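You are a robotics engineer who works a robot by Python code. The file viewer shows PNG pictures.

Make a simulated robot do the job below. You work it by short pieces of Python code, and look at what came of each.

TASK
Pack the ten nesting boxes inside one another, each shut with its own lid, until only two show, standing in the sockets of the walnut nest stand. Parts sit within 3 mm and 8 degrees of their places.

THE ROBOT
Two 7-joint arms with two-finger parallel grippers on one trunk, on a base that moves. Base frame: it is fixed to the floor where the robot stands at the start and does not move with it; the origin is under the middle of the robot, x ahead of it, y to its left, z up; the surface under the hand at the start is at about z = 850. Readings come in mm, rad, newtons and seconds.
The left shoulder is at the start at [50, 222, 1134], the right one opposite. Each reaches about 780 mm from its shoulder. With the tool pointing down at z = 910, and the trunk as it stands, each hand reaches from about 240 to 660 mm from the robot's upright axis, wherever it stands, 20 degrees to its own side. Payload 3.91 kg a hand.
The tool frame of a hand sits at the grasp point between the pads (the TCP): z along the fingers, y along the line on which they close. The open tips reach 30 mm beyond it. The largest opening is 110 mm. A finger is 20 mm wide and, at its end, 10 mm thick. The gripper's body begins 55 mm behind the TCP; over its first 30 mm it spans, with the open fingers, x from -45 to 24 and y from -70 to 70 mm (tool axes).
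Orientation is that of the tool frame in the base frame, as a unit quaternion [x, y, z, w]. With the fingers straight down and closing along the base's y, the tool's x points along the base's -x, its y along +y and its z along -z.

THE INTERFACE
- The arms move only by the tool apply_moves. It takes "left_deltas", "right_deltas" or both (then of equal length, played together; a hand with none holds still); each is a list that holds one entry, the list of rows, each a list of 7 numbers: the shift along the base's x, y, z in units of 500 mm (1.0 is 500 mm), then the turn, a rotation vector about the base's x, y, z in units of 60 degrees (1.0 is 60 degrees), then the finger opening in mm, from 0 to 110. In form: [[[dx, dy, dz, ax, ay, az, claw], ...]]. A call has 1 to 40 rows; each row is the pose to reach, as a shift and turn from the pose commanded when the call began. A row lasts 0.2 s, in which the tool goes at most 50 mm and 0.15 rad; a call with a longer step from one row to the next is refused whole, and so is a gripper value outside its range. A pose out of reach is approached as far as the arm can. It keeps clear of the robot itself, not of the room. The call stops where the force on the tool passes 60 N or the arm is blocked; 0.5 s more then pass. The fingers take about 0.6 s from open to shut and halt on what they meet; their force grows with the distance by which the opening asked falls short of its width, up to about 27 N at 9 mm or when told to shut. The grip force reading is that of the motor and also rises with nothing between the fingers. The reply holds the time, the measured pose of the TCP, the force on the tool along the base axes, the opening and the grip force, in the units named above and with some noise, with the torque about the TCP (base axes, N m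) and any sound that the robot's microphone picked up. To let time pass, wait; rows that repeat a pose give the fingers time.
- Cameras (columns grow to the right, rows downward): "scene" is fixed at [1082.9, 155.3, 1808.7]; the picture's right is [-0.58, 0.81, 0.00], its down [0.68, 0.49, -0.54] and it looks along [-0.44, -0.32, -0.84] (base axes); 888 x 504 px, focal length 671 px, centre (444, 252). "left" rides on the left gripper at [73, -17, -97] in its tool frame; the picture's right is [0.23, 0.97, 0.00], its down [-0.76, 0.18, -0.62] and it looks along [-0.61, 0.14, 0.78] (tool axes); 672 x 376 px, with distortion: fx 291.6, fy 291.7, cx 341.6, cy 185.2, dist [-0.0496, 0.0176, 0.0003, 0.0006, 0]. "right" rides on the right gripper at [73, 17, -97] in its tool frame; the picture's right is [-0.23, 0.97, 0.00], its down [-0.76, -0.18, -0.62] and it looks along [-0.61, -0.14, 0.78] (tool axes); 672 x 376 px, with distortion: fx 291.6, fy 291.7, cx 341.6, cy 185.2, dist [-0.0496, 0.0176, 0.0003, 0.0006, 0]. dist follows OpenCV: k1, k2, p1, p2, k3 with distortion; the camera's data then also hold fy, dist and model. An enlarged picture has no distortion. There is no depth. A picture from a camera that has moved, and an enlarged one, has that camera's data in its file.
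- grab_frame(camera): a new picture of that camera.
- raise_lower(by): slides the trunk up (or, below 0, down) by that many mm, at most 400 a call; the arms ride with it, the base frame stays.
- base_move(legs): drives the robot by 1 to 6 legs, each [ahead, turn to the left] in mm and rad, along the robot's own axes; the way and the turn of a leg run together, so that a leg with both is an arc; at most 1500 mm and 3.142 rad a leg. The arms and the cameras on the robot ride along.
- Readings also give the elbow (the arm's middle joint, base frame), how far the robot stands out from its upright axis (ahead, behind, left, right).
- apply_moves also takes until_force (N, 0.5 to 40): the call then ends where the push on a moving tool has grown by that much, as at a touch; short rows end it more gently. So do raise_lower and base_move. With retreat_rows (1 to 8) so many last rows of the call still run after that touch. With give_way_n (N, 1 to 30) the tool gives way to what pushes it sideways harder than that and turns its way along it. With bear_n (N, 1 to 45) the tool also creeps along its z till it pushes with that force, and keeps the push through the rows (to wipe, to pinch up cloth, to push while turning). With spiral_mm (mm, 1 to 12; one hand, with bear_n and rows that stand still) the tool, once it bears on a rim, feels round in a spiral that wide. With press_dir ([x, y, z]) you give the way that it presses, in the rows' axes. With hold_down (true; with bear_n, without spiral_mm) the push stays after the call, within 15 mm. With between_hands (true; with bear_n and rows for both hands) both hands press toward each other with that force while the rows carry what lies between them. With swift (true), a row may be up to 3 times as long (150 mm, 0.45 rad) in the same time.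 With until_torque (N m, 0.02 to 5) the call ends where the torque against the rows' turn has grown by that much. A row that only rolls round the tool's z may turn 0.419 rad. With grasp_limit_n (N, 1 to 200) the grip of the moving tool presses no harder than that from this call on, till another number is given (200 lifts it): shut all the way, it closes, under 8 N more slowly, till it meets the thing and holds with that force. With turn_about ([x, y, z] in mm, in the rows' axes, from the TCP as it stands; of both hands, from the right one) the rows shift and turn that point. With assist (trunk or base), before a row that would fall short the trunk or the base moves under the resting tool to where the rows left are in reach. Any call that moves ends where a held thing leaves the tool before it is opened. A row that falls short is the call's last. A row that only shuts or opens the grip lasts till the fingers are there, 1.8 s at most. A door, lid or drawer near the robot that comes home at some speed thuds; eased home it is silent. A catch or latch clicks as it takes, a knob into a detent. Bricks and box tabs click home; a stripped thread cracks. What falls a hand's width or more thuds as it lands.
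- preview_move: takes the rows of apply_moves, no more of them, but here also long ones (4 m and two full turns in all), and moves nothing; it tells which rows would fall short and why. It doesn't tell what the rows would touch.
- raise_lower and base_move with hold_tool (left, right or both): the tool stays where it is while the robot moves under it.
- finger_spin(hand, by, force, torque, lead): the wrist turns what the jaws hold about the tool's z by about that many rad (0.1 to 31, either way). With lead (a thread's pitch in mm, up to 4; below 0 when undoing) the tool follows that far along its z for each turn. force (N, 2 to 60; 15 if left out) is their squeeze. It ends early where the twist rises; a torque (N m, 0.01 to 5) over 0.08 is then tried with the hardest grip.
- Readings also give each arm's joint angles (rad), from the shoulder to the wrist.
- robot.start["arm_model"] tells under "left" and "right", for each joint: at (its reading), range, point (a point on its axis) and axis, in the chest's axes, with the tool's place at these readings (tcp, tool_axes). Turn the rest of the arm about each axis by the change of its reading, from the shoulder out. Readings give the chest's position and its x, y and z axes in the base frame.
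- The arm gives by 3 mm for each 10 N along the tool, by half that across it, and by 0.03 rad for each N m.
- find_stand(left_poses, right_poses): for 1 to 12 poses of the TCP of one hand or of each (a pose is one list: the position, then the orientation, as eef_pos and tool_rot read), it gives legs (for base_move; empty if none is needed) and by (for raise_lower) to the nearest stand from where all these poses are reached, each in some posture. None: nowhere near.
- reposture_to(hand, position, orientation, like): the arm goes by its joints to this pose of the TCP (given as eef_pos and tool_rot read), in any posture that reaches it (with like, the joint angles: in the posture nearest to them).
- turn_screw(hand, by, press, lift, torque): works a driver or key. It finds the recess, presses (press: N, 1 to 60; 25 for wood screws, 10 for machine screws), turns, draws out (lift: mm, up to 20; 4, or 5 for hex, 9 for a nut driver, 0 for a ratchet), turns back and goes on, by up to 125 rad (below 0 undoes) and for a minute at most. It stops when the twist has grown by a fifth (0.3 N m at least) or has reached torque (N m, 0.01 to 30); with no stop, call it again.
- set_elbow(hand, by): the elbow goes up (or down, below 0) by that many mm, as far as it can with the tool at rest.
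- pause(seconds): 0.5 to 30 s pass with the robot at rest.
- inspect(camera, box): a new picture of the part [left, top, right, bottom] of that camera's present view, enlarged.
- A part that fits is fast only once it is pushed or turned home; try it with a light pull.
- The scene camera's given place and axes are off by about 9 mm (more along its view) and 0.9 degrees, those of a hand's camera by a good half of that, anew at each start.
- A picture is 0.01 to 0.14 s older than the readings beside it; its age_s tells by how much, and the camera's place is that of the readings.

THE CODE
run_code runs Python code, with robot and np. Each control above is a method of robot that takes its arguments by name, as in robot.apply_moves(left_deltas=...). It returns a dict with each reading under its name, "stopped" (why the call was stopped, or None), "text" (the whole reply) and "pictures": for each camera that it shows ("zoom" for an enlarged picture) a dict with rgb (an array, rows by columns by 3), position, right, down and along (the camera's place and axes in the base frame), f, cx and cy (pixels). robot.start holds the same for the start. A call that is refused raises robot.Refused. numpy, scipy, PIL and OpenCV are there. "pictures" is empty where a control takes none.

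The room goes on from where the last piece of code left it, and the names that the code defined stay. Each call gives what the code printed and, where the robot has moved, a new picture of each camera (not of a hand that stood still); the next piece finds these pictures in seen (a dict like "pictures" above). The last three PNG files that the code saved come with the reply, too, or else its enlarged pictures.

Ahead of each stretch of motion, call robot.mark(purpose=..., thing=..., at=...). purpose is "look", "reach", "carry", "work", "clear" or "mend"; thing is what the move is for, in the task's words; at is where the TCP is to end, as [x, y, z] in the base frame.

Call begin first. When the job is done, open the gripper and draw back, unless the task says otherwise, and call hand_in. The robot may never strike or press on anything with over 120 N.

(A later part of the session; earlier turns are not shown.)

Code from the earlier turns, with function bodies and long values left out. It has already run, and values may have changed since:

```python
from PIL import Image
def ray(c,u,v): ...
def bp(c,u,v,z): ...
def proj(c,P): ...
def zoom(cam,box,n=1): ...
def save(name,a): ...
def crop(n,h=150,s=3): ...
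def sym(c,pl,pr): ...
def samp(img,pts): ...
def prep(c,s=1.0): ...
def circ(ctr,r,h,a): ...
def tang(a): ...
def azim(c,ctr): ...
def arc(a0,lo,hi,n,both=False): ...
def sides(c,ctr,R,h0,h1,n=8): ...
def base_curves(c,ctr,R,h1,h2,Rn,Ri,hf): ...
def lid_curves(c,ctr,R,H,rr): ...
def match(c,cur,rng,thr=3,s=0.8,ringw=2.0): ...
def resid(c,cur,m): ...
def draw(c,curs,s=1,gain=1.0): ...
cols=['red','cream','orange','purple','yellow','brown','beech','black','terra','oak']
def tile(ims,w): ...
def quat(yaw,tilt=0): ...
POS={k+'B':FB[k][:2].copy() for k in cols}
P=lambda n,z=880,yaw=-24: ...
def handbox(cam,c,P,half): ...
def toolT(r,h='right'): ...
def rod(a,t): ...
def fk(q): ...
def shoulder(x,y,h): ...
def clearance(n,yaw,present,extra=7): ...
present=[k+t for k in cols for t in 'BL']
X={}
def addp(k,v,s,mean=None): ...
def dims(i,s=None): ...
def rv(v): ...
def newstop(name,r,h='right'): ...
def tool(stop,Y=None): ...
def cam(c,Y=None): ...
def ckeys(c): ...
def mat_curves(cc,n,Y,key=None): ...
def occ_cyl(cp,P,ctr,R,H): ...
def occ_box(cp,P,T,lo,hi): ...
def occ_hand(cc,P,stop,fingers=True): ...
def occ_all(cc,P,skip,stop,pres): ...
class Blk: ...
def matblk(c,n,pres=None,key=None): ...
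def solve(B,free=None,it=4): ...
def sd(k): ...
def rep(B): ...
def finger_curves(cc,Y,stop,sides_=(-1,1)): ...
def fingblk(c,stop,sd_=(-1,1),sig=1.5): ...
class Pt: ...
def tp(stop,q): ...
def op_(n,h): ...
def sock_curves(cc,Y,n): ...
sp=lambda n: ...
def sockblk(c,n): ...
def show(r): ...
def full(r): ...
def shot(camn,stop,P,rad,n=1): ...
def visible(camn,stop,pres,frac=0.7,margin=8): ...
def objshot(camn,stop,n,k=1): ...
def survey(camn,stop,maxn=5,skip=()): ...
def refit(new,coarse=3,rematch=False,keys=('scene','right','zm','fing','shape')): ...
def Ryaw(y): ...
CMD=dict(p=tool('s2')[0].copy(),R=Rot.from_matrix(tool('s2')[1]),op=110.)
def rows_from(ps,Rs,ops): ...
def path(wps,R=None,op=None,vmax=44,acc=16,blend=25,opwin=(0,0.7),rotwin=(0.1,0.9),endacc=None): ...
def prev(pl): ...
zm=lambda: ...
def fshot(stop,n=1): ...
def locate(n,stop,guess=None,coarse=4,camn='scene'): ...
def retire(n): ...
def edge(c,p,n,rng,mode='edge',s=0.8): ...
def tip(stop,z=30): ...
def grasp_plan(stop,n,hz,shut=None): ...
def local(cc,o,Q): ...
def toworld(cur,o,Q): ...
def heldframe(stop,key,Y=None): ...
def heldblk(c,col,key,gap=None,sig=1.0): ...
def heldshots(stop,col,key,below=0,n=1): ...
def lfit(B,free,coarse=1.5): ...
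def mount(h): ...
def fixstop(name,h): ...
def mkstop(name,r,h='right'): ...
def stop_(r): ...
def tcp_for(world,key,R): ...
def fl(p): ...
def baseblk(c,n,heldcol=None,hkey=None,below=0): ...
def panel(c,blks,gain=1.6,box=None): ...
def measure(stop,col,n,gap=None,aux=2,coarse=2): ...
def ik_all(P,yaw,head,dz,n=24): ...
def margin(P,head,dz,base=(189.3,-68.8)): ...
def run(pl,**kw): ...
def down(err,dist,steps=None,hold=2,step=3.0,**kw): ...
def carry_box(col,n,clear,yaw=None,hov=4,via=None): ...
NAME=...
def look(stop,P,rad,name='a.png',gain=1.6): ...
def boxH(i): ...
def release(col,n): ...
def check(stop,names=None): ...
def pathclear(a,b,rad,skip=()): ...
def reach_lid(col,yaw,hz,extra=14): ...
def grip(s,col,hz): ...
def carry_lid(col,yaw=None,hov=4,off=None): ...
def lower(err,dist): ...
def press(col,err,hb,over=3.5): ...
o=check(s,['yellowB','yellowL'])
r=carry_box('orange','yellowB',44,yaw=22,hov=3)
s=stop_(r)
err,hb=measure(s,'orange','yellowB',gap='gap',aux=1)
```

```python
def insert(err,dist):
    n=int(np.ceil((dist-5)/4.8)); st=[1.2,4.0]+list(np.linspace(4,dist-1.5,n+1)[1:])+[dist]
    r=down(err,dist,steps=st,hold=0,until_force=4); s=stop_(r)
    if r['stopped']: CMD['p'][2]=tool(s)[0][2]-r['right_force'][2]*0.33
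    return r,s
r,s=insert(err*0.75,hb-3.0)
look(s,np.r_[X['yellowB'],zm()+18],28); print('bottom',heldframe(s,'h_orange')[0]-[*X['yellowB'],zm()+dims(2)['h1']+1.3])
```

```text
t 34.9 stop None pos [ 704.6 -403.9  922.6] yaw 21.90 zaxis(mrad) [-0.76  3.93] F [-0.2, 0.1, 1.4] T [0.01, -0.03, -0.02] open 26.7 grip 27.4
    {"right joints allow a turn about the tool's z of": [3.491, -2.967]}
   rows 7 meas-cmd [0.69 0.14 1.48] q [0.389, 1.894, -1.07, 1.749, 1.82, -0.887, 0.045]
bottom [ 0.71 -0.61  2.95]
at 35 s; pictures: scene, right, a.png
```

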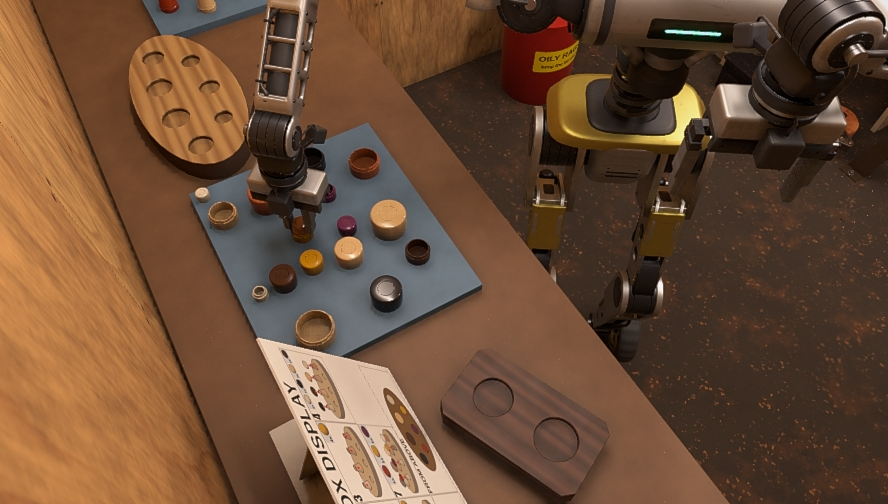

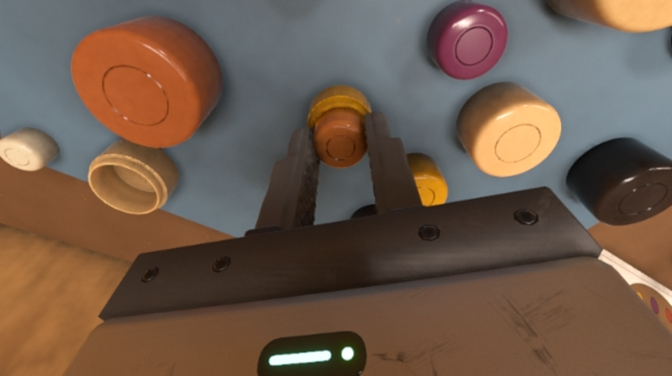

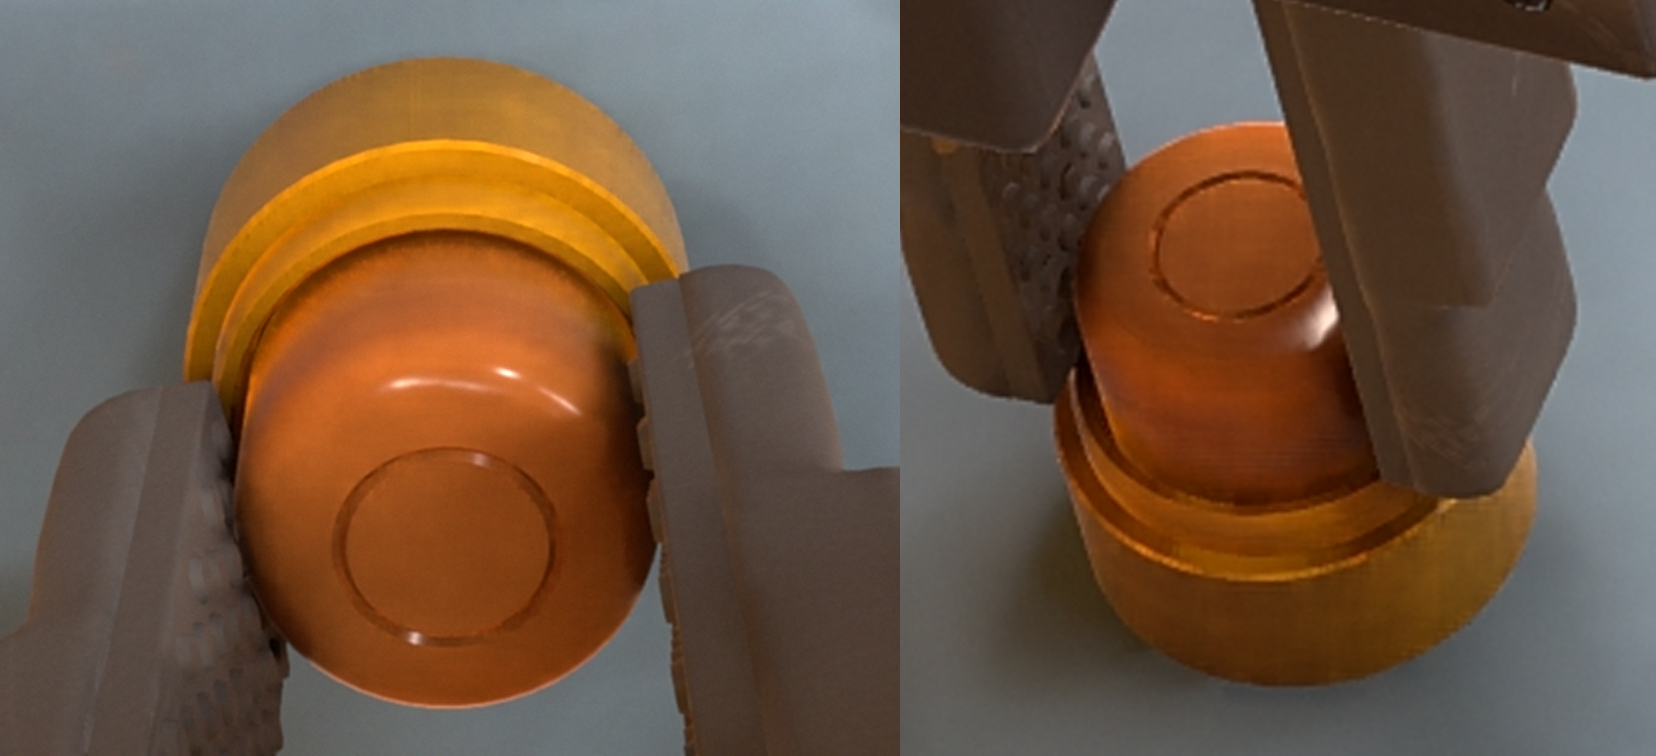

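```python
for n in present: POS[n]=X[n][:2].copy()
print([(y,int(clearance('yellowL',y,present)[0])) for y in range(-15,16,3)])
r=release('orange','yellowB'); s=stop_(r)
s=reach_lid('yellow',1,8.5)
```

```text
[(-15, 8), (-12, 8), (-9, 9), (-6, 10), (-3, 11), (0, 12), (3, 12), (6, 10), (9, 8), (12, 6), (15, 5)]
t 36.2 stop None pos [ 705.  -403.3  942.4] yaw 21.90 zaxis(mrad) [1.2  4.31] F [-0.2, -1.0, -0.5] T [0.01, 0.01, 0.01] open 37.5 grip 0.1
    {"right joints allow a turn about the tool's z of": [3.491, -2.967]}
   rows 4 meas-cmd [1.09 0.74 0.05] q [0.408, 1.937, -1.049, 1.77, 1.848, -0.927, 0.033]
t 37.8 stop None pos [ 740.  -345.9  927.2] yaw 1.03 zaxis(mrad) [-4.04  3.96] F [-0.6, 0.6, 0.2] T [0.0, -0.03, 0.01] open 52.1 grip 0.1
    {"right joints allow a turn about the tool's z of": [2.443, -3.491]}
   rows 6 meas-cmd [ 0.87  1.91 -1.02] q [0.339, 1.716, -0.798, 1.698, 1.667, -1.107, 0.576]
right:s20:yellowL n123 0.23; scene:s20:yellowL n81 0.22; right:s20:brownL n102 0.29; right:s20:terraL n101 0.31
  n_s20 [ 0.18 -0.68 -0.33 -1.26  2.1   1.32] [0.07 0.04 0.06 0.65 0.78 0.37]
  yellowL [ 739.74 -347.29] [0.03 0.03]
  lid moved [0.02 0.02] err [ 0.53 -0.75] tool-cmd [ 0.24  1.19 -0.41]
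at 38 s; pictures: scene, right, a.png
```

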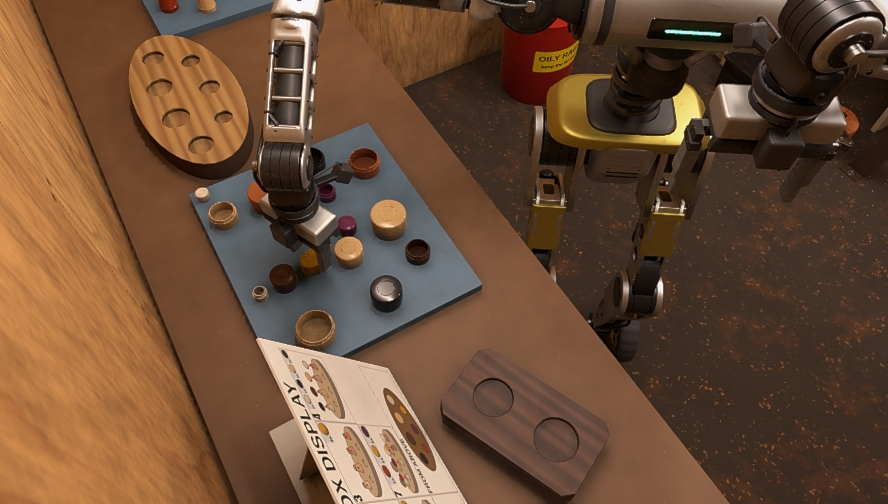

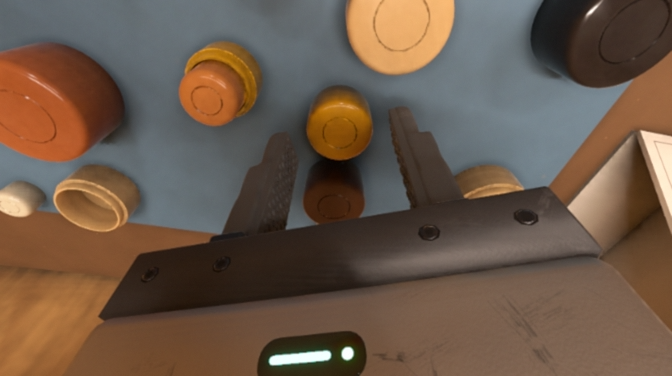

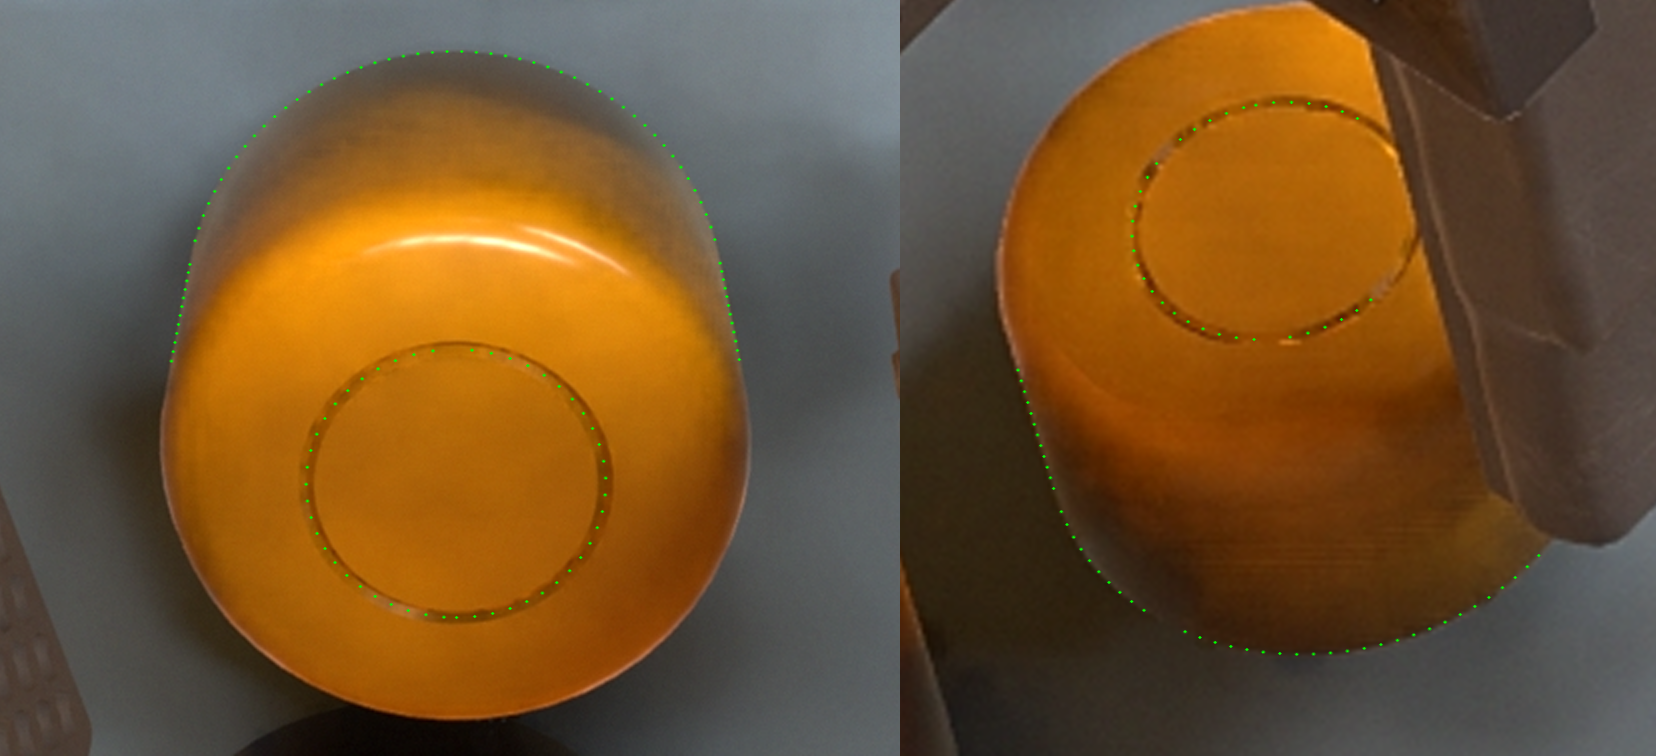

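```python
def lid_to_neck(s,col,hz,yaw=None):
    i=cols.index(col); s=grip(s,col,hz)
    s=carry_lid(col,yaw); err,hb=measure(s,col,col+'B',aux=1)
    assert np.linalg.norm(err)<3.2 and QUAL['ok'],'check the picture'
    s=lower(err*0.65,hb-dims(i)['h2']-2.4); err,hb=measure(s,col,col+'B',aux=1); return s,err,hb
QUAL={}
lfit0=lfit
def lfit(B,free,coarse=1.5):
    lfit0(B,free,coarse); q=[(len(e),np.median(np.abs(e))*b.px) for b in B[:4] for e in [b.res(X)] if len(e)>15]
    QUAL['ok']=len(q)>=min(3,len(B)) and all(m<0.65 for n,m in q)
s,err,hb=lid_to_neck(s,'yellow',8.5)
```

```text
t 39.7 stop None pos [ 740.2 -347.8  907.1] yaw 1.15 zaxis(mrad) [-4.02  1.96] F [0.4, 0.1, 0.4] T [-0.01, 0.01, -0.02] open 35.8 grip 27.1
    {"right joints allow a turn about the tool's z of": [2.269, -3.491]}
   rows 4 meas-cmd [ 0.54  0.75 -0.7 ] q [0.321, 1.677, -0.813, 1.67, 1.637, -1.075, 0.576]
held:right n96 0.29; held:scene n51 0.25; right:s21:beechB n218 0.28
  n_s21 [-0.03 -0.72  0.83 -3.93 -0.55 -0.57] [0.12 0.11 0.19 0.81 1.05 0.8 ]
  h_yellow [  0.08  -0.01  39.05   5.44 -11.64] [0.06 0.04 0.16 2.27 2.55]
  lid at [-0.11 -0.36 -0.06] tool-cmd [0.23 0.82 0.07]
t 41.4 stop None pos [ 701.4 -402.9  946.8] yaw 1.15 zaxis(mrad) [-6.04  3.94] F [0.0, -0.5, -0.3] T [0.02, -0.04, -0.01] open 35.8 grip 27.1
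    {"right joints allow a turn about the tool's z of": [3.142, -3.316]}
   rows 7 meas-cmd [-1.13  0.94 -0.59] q [0.396, 1.958, -1.042, 1.784, 1.866, -0.925, 0.393]
held:right n102 0.28; right:yellowB n124 0.26; held:scene n60 0.41; scene:yellowB n151 0.26; right:s22:beechL n124 0.38
  n_s22 [ 0.32 -0.37  0.16  0.05  1.23  0.38] [0.08 0.08 0.12 0.97 1.02 0.62]
  h_yellow [-0.   -0.02 39.48  5.69 -7.44] [0.05 0.04 0.13 2.5  3.26]
  yellowB [ 703.04 -403.32] [0.03 0.03]
  slip [-0.08 -0.01  0.43  0.25  4.2 ] base moved [-0.02  0.02] tool-cmd [-1.36  0.4  -0.04]
  ERR [ 2.08 -0.07] bottom above mat 38.98 h1 15.46 h2 21.03 tilt mrad [-1.8   0.42]
t 42.5 stop None pos [ 703.4 -402.7  932.1] yaw 1.15 zaxis(mrad) [-4.02  1.96] F [1.0, -0.1, -1.2] T [0.01, -0.01, 0.0] open 35.8 grip 27.1
    {"right joints allow a turn about the tool's z of": [3.142, -3.316]}
   rows 4 meas-cmd [-0.49  1.18  0.26] q [0.38, 1.92, -1.049, 1.761, 1.841, -0.902, 0.403]
held:right n100 0.33; right:yellowB n91 0.20; held:scene n62 0.36; scene:yellowB n74 0.26; right:s23:beechL n124 0.23
  n_s23 [-0.11 -0.8   0.07 -0.99  0.3   0.71] [0.08 0.07 0.11 1.01 1.04 0.64]
  h_yellow [ -0.05  -0.08  39.53   6.39 -12.25] [0.05 0.04 0.13 2.43 2.8 ]
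  yellowB [ 703.07 -403.29] [0.04 0.05]
  slip [-0.05 -0.06  0.05  0.7  -4.81] base moved [0.04 0.04] tool-cmd [-0.47  0.64  0.32]
  ERR [-0.2  -0.09] bottom above mat 23.74 h1 15.46 h2 21.03 tilt mrad [-7.38  2.95]
at 43 s; pictures: scene, right, a.png
```

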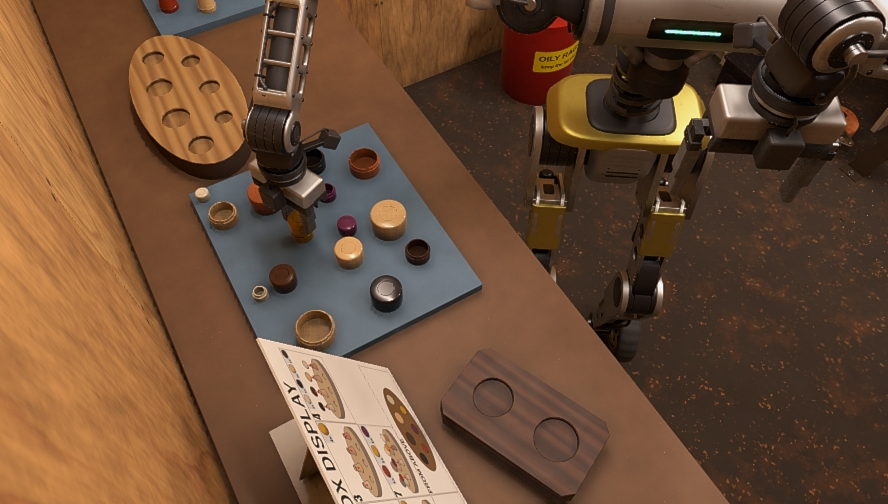

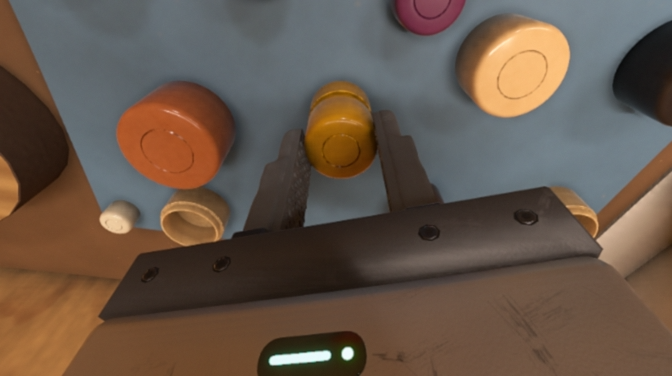

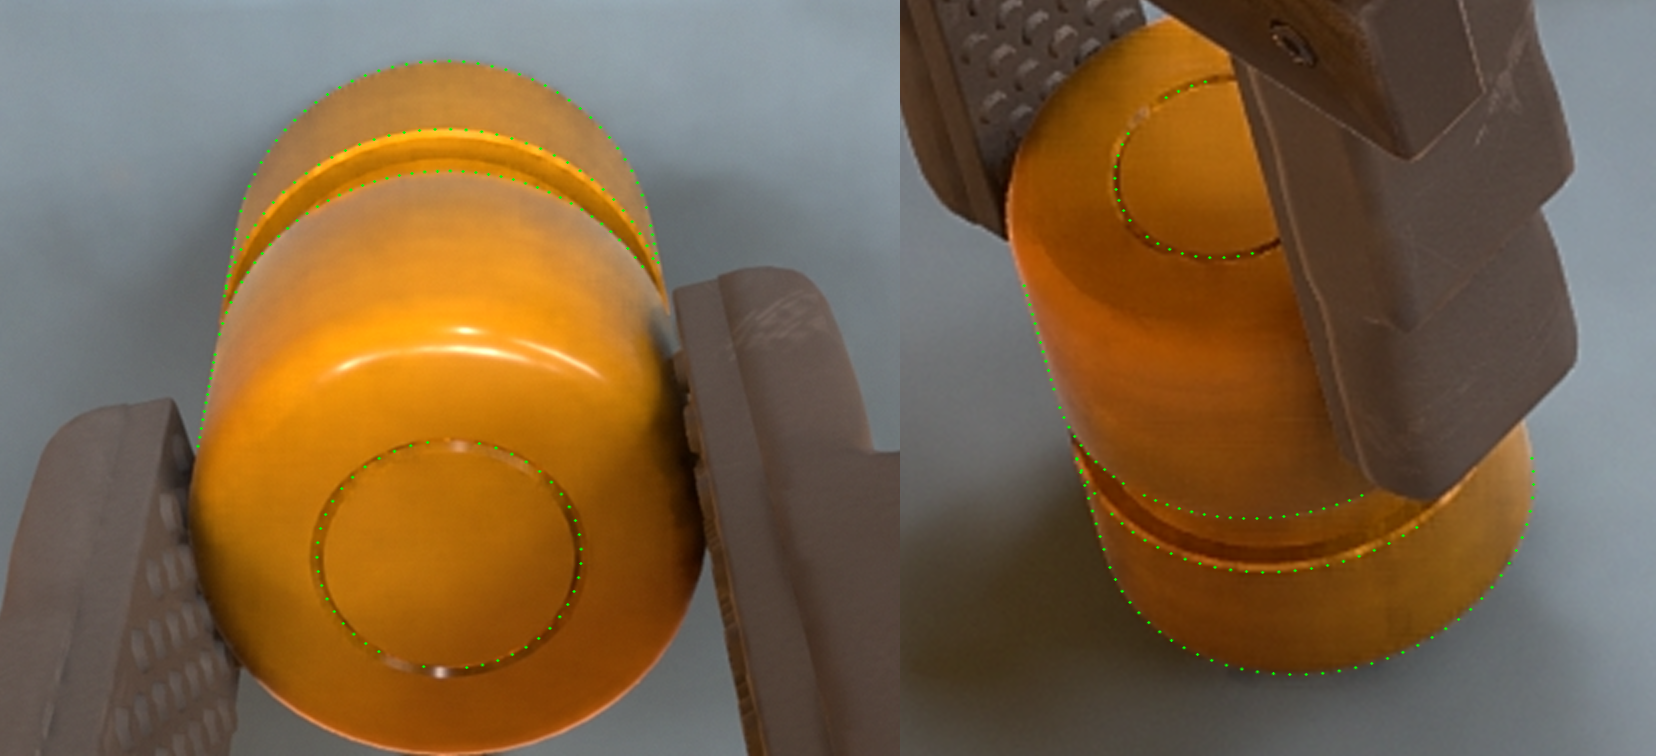

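```python
def press_ok(col,err,hb):
    r,s=press(col,err,hb); err,hb=measure(s,col,col+'B',aux=1); Image.open('a.png').resize((828,378)).save('b.png')
    assert r.get('heard')=='snap' and hb-dims(cols.index(col))['h1']<1.6 and not r['stopped'],'look first'
    return s
s=press_ok('yellow',err,hb)
o=check(s,['beechB']); assert 'UNSURE' not in o['beechB']
r=carry_box('yellow','beechB',50,yaw=18,hov=3); s=stop_(r); err,hb=measure(s,'yellow','beechB',gap='gap',aux=1)
```

```text
t 43.9 stop None pos [ 704.  -403.4  925.6] yaw 1.03 zaxis(mrad) [-2.02  1.98] F [-0.9, 0.1, 11.3] T [-0.03, 0.08, -0.04] open 35.8 grip 27.0
    {"right joints allow a turn about the tool's z of": [2.618, -3.316]}
   rows 6 meas-cmd [0.31 0.57 5.55] q [0.372, 1.901, -1.051, 1.749, 1.826, -0.894, 0.41]
held:right n98 0.73; right:yellowB n56 0.15; held:scene n60 0.35; scene:yellowB n53 0.19; right:s24:beechL n124 0.23
  n_s24 [ 0.64 -0.67  0.26  0.02 -0.93  0.75] [0.08 0.07 0.11 1.05 1.06 0.68]
  h_yellow [ 0.24 -0.09 39.7   8.29 -1.58] [0.06 0.06 0.13 2.73 2.5 ]
  yellowB [ 703.43 -403.11] [0.05 0.05]
  slip [ 0.3  -0.01  0.17  1.9  10.68] base moved [0.35 0.17] tool-cmd [0.15 1.1  5.78]
  ERR [-0.04 -0.22] bottom above mat 17.24 h1 15.46 h2 21.03 tilt mrad [1.42 6.47]
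Traceback (most recent call last):
  File "code37", line 6, in <module>
    s=press_ok('yellow',err,hb)
  File "code37", line 4, in press_ok
    assert r.get('heard')=='snap' and hb-dims(cols.index(col))['h1']<1.6 and not r['stopped'],'look first'
           ^^^^^^^^^^^^^^^^^^^^^^^^^^^^^^^^^^^^^^^^^^^^^^^^^^^^^^^^^^^^^^^^^^^^^^^^^^^^^^^^^^
AssertionError: look first
at 44 s; pictures: scene, right, a.png, b.png
```

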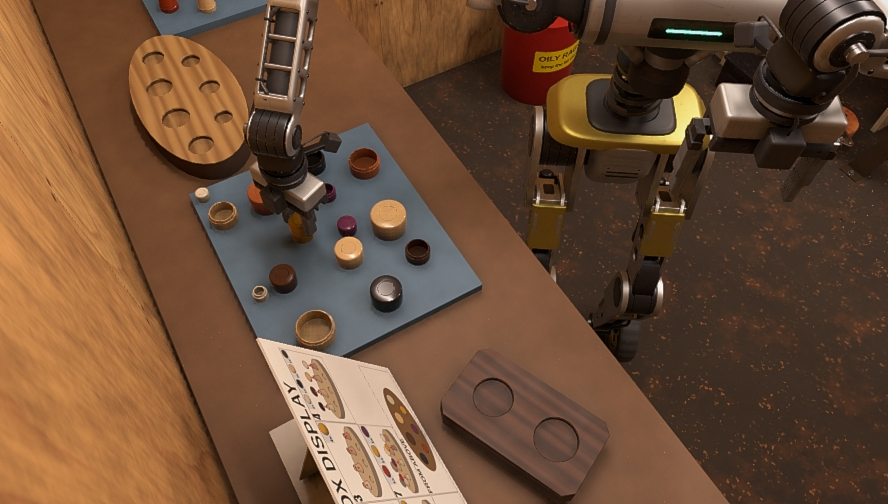

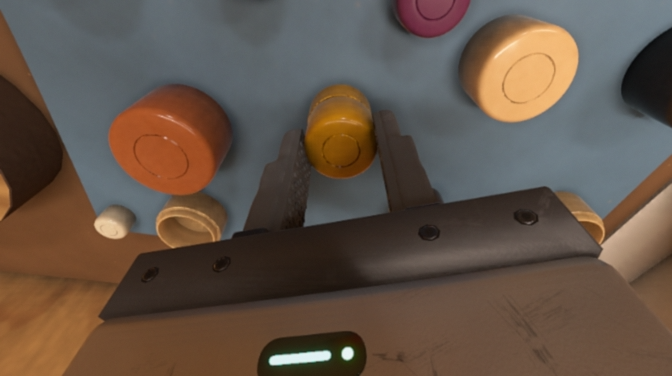

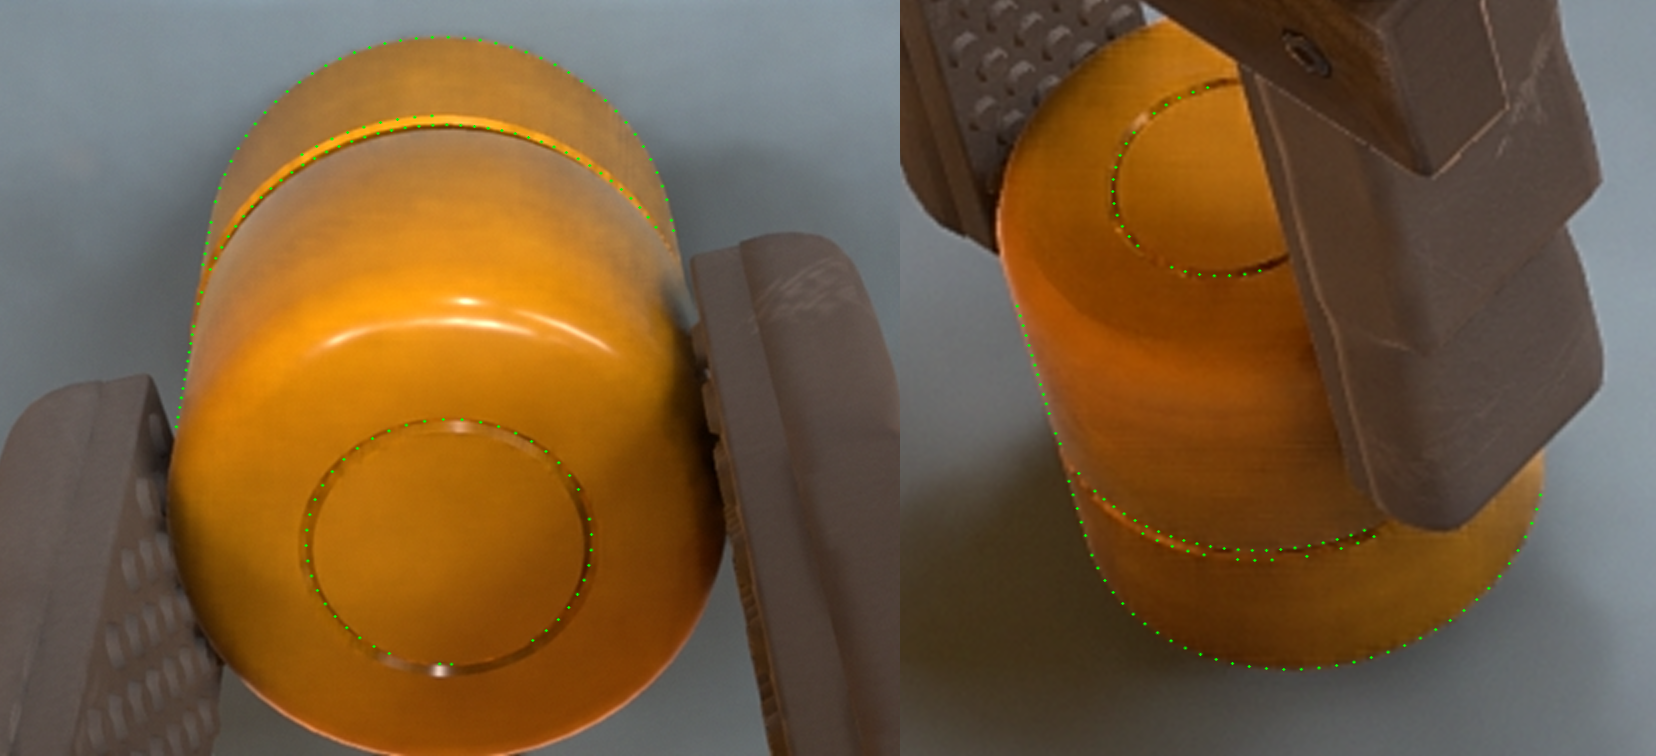

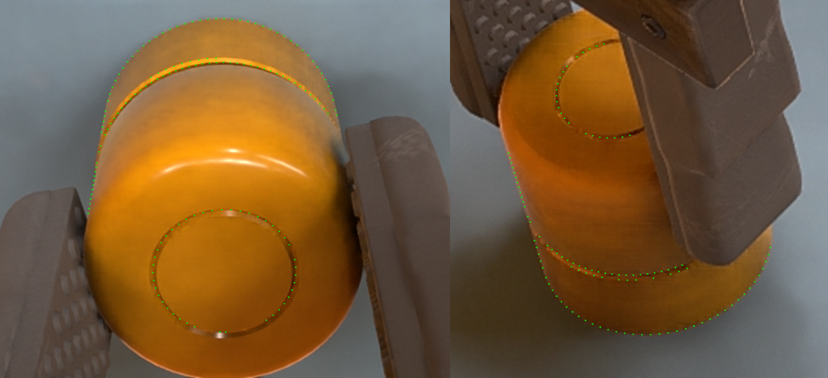

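```python
r=down(np.zeros(2),3.0,steps=[1.5,3.0],hold=0); s=stop_(r); err,hb=measure(s,'yellow','yellowB',aux=1)
```

```text
t 44.5 stop None pos [ 704.5 -403.2  925.4] yaw 1.03 zaxis(mrad) [0. 0.] F [-1.9, -0.4, 16.3] T [0.01, 0.1, -0.01] open 35.8 grip 26.6
    {"right joints allow a turn about the tool's z of": [2.618, -3.316], 'heard': 'snap'}
   rows 2 meas-cmd [0.81 0.77 8.35] q [0.372, 1.897, -1.052, 1.745, 1.824, -0.894, 0.41]
held:right n99 0.36; right:yellowB n45 0.13; held:scene n53 0.44; scene:yellowB n39 0.16; right:s25:beechL n124 0.45
  n_s25 [-0.59 -0.26 -0.31 -0.44  0.14  1.51] [0.08 0.07 0.12 1.08 1.12 0.77]
  h_yellow [ -0.17  -0.14  39.76  11.67 -10.26] [0.05 0.04 0.13 2.39 2.46]
  yellowB [ 703.77 -402.88] [0.06 0.05]
  slip [-0.42 -0.05  0.06  3.38 -8.68] base moved [0.34 0.23] tool-cmd [0.29 1.17 7.56]
  ERR [-0.34  0.06] bottom above mat 15.97 h1 15.46 h2 21.03 tilt mrad [-9.3  11.57]
at 45 s; pictures: scene, a.png
```

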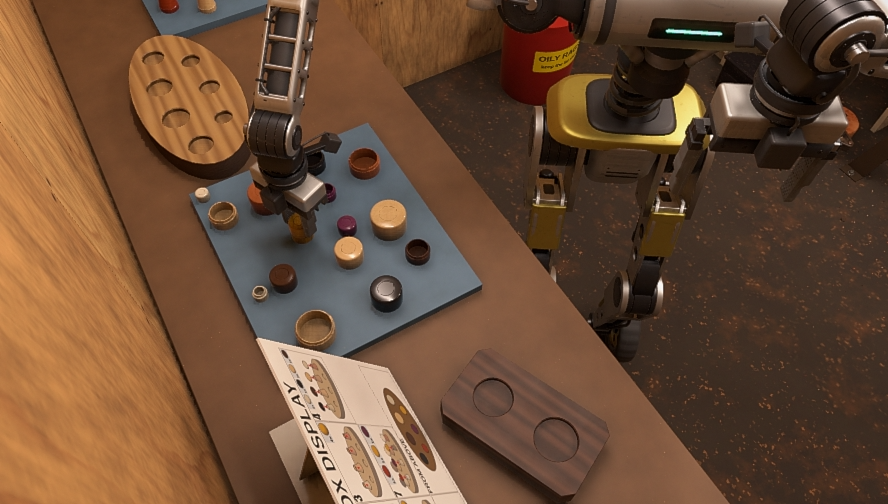

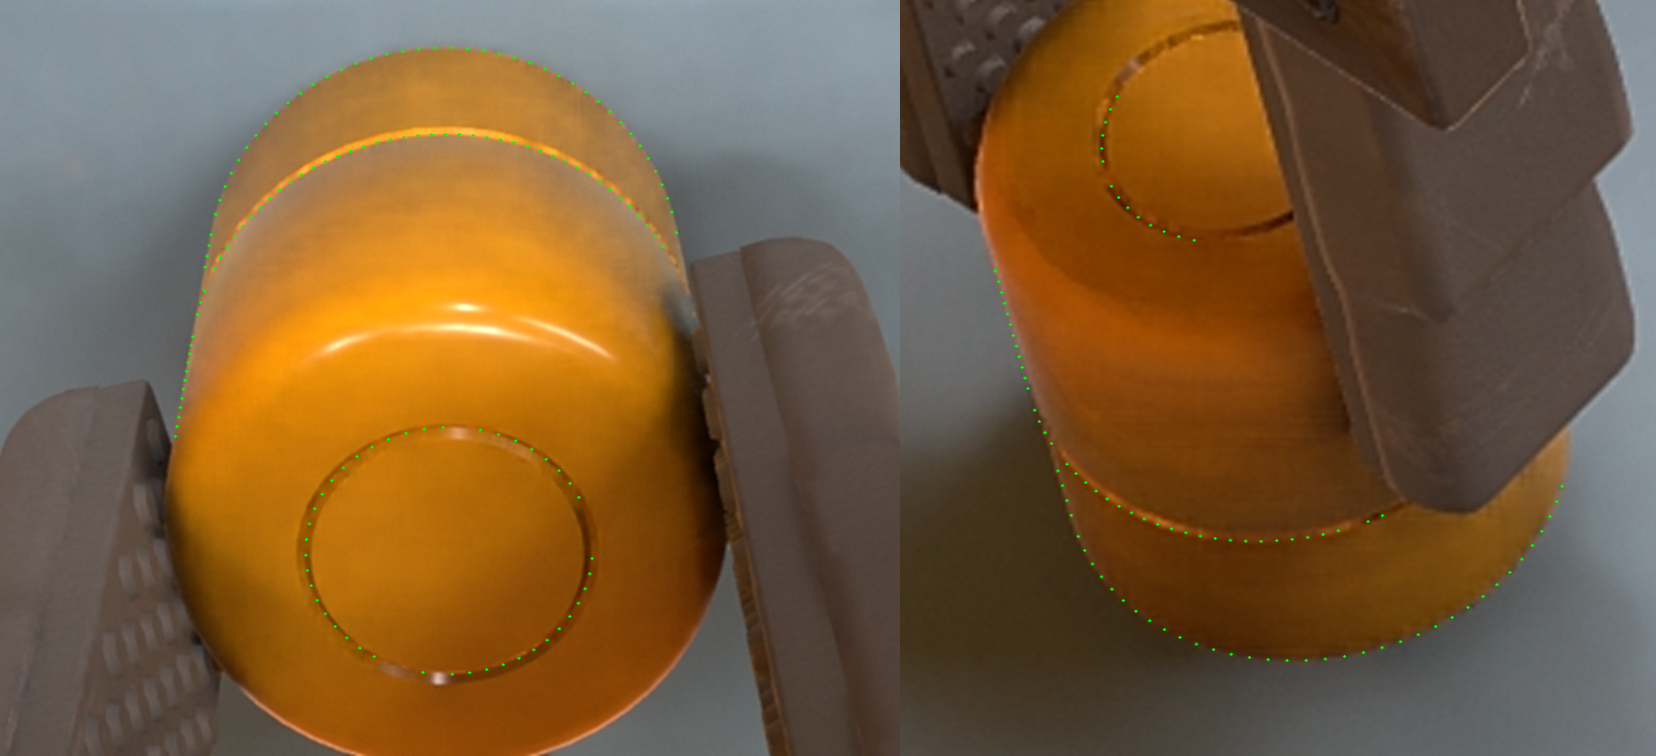

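```python
o=check(s,['beechB']); assert 'UNSURE' not in o['beechB']
X['h_yellow'][3:]=[5,-8]
r=carry_box('yellow','beechB',52,yaw=18,hov=3); s=stop_(r); err,hb=measure(s,'yellow','beechB',gap='gap',aux=1)
```

```text
{'beechB': '[0.01 0.  ] q0.15 238/238'}
t 46.8 stop None pos [ 759.1 -531.1  952.7] yaw 17.83 zaxis(mrad) [3.95 0.62] F [0.1, -0.3, -1.1] T [0.01, 0.02, 0.0] open 35.8 grip 27.0
    {"right joints allow a turn about the tool's z of": [3.491, -2.618]}
   rows 9 meas-cmd [-0.3  -0.65  0.72] q [0.501, 1.785, -1.108, 1.155, 2.025, -1.122, -0.421]
held:right n102 0.25; right:beechB n156 0.23; held:scene n86 0.18; scene:beechB n164 0.22; right:s26:creamL n113 1.55
  n_s26 [-0.35  0.02 -0.09  0.83 -1.02  1.02] [0.08 0.07 0.15 0.92 0.99 0.83]
  h_yellow [ 0.11  0.   39.47  4.35 -3.14] [0.06 0.03 0.14 1.6  1.75]
  beechB [ 760.22 -530.04] [0.03 0.03]
  gap [1.28] [0.1]
  slip [ 0.29  0.14 -0.29 -0.65  4.86] base moved [ 0.02 -0.02] tool-cmd [ 0.93 -0.04  0.18]
  ERR [-0.23  0.46] bottom above mat 27.07 h1 17.97 h2 23.54 tilt mrad [-7.25  1.9 ]
at 47 s; pictures: scene, right, a.png
```

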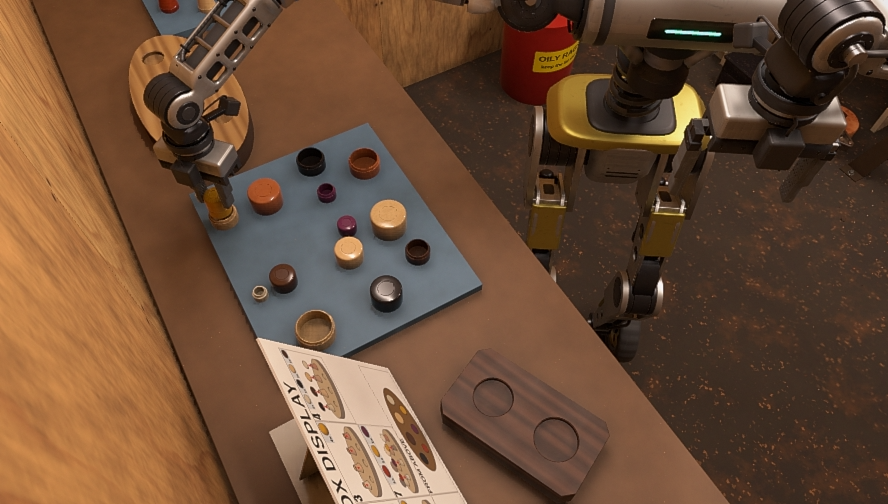

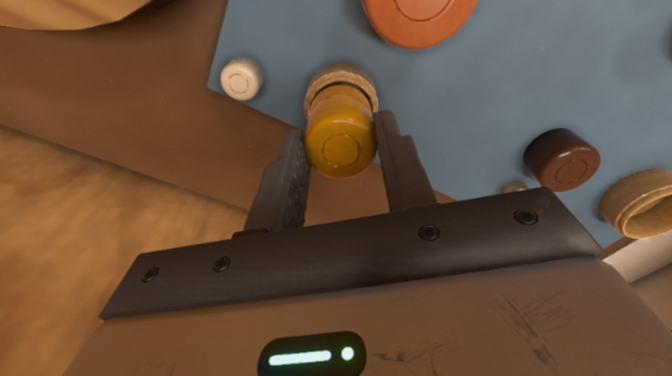

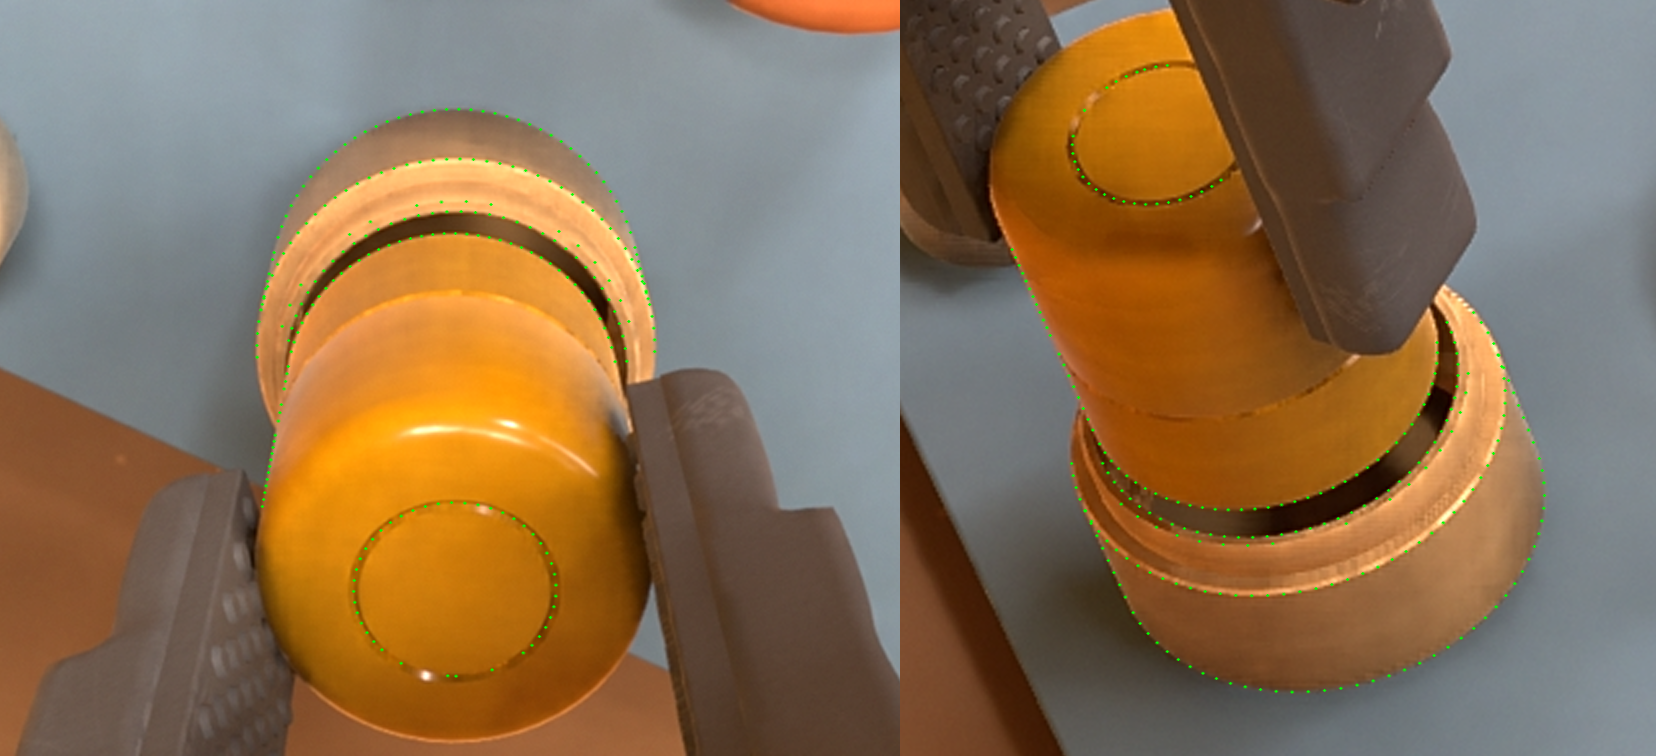

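```python
def put_in(col,n,err,hb,k=0.6):
    r,s=insert(err*k,hb-2.8); d=dims(cols.index(col))
    look(s,np.r_[X[n],zm()+boxH(cols.index(col))/2],d['R']*1.6+8,'b.png',1.3); Image.open('b.png').resize((828,378)).save('b.png')
    e=heldframe(s,'h_'+col)[0]-[*X[n],zm()+d['h1']+1.3]; print('bottom',e)
    assert e[2]<4.3 and r['right_force'][2]<5,'look first'
    r=release(col,n); return stop_(r)
s=put_in('yellow','beechB',err,hb)
for n in present: POS[n]=X[n][:2].copy()
print([(y,int(clearance('beechL',y,present)[0])) for y in range(0,50,6)])
o=check(s,['beechL']); assert 'UNSURE' not in o['beechL']
s=reach_lid('beech',18,9)
```

```text
t 48.7 stop None pos [ 758.6 -528.5  927.6] yaw 17.83 zaxis(mrad) [1.67 2.29] F [0.3, 0.6, 0.5] T [0.02, 0.04, 0.0] open 35.8 grip 26.9
    {"right joints allow a turn about the tool's z of": [3.491, -2.443]}
   rows 8 meas-cmd [-0.66  1.67 -0.1 ] q [0.49, 1.745, -1.141, 1.136, 2.032, -1.073, -0.426]
bottom [-0.95  1.52  3.39]
t 49.8 stop None pos [ 759.1 -530.5  950.9] yaw 17.83 zaxis(mrad) [1.98 0.31] F [0.0, 0.5, -0.4] T [-0.03, 0.0, 0.03] open 47.1 grip 0.1
    {"right joints allow a turn about the tool's z of": [3.491, -2.618]}
   rows 4 meas-cmd [-0.16 -0.33  0.52] q [0.501, 1.787, -1.114, 1.164, 2.025, -1.117, -0.415]
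[(0, 13), (6, 17), (12, 20), (18, 23), (24, 25), (30, 27), (36, 26), (42, 22), (48, 19)]
{'beechL': '[ 0.06 -0.  ] q0.16 122/124'}
t 51.9 stop None pos [ 689.3 -309.6  934.2] yaw 17.83 zaxis(mrad) [-0.31  1.98] F [-0.8, 0.4, 0.1] T [0.01, -0.01, 0.01] open 59.1 grip 0.1
    {"right joints allow a turn about the tool's z of": [2.443, -3.491]}
   rows 9 meas-cmd [-0.87  0.99  0.46] q [0.384, 1.799, -0.874, 1.965, 1.599, -1.047, 0.508]
right:s29:beechL n124 0.24; scene:s29:beechL n111 0.25; right:s29:purpleL n123 0.32
  n_s29 [-0.25 -0.28 -0.09 -0.8   0.5   0.57] [0.07 0.06 0.11 0.93 0.98 0.7 ]
  beechL [ 690.81 -310.12] [0.03 0.03]
  lid moved [ 0.04 -0.04] err [ 1.41 -0.47] tool-cmd [-0.72  0.85  0.92]
at 52 s; pictures: scene, right, b.png, a.png
```

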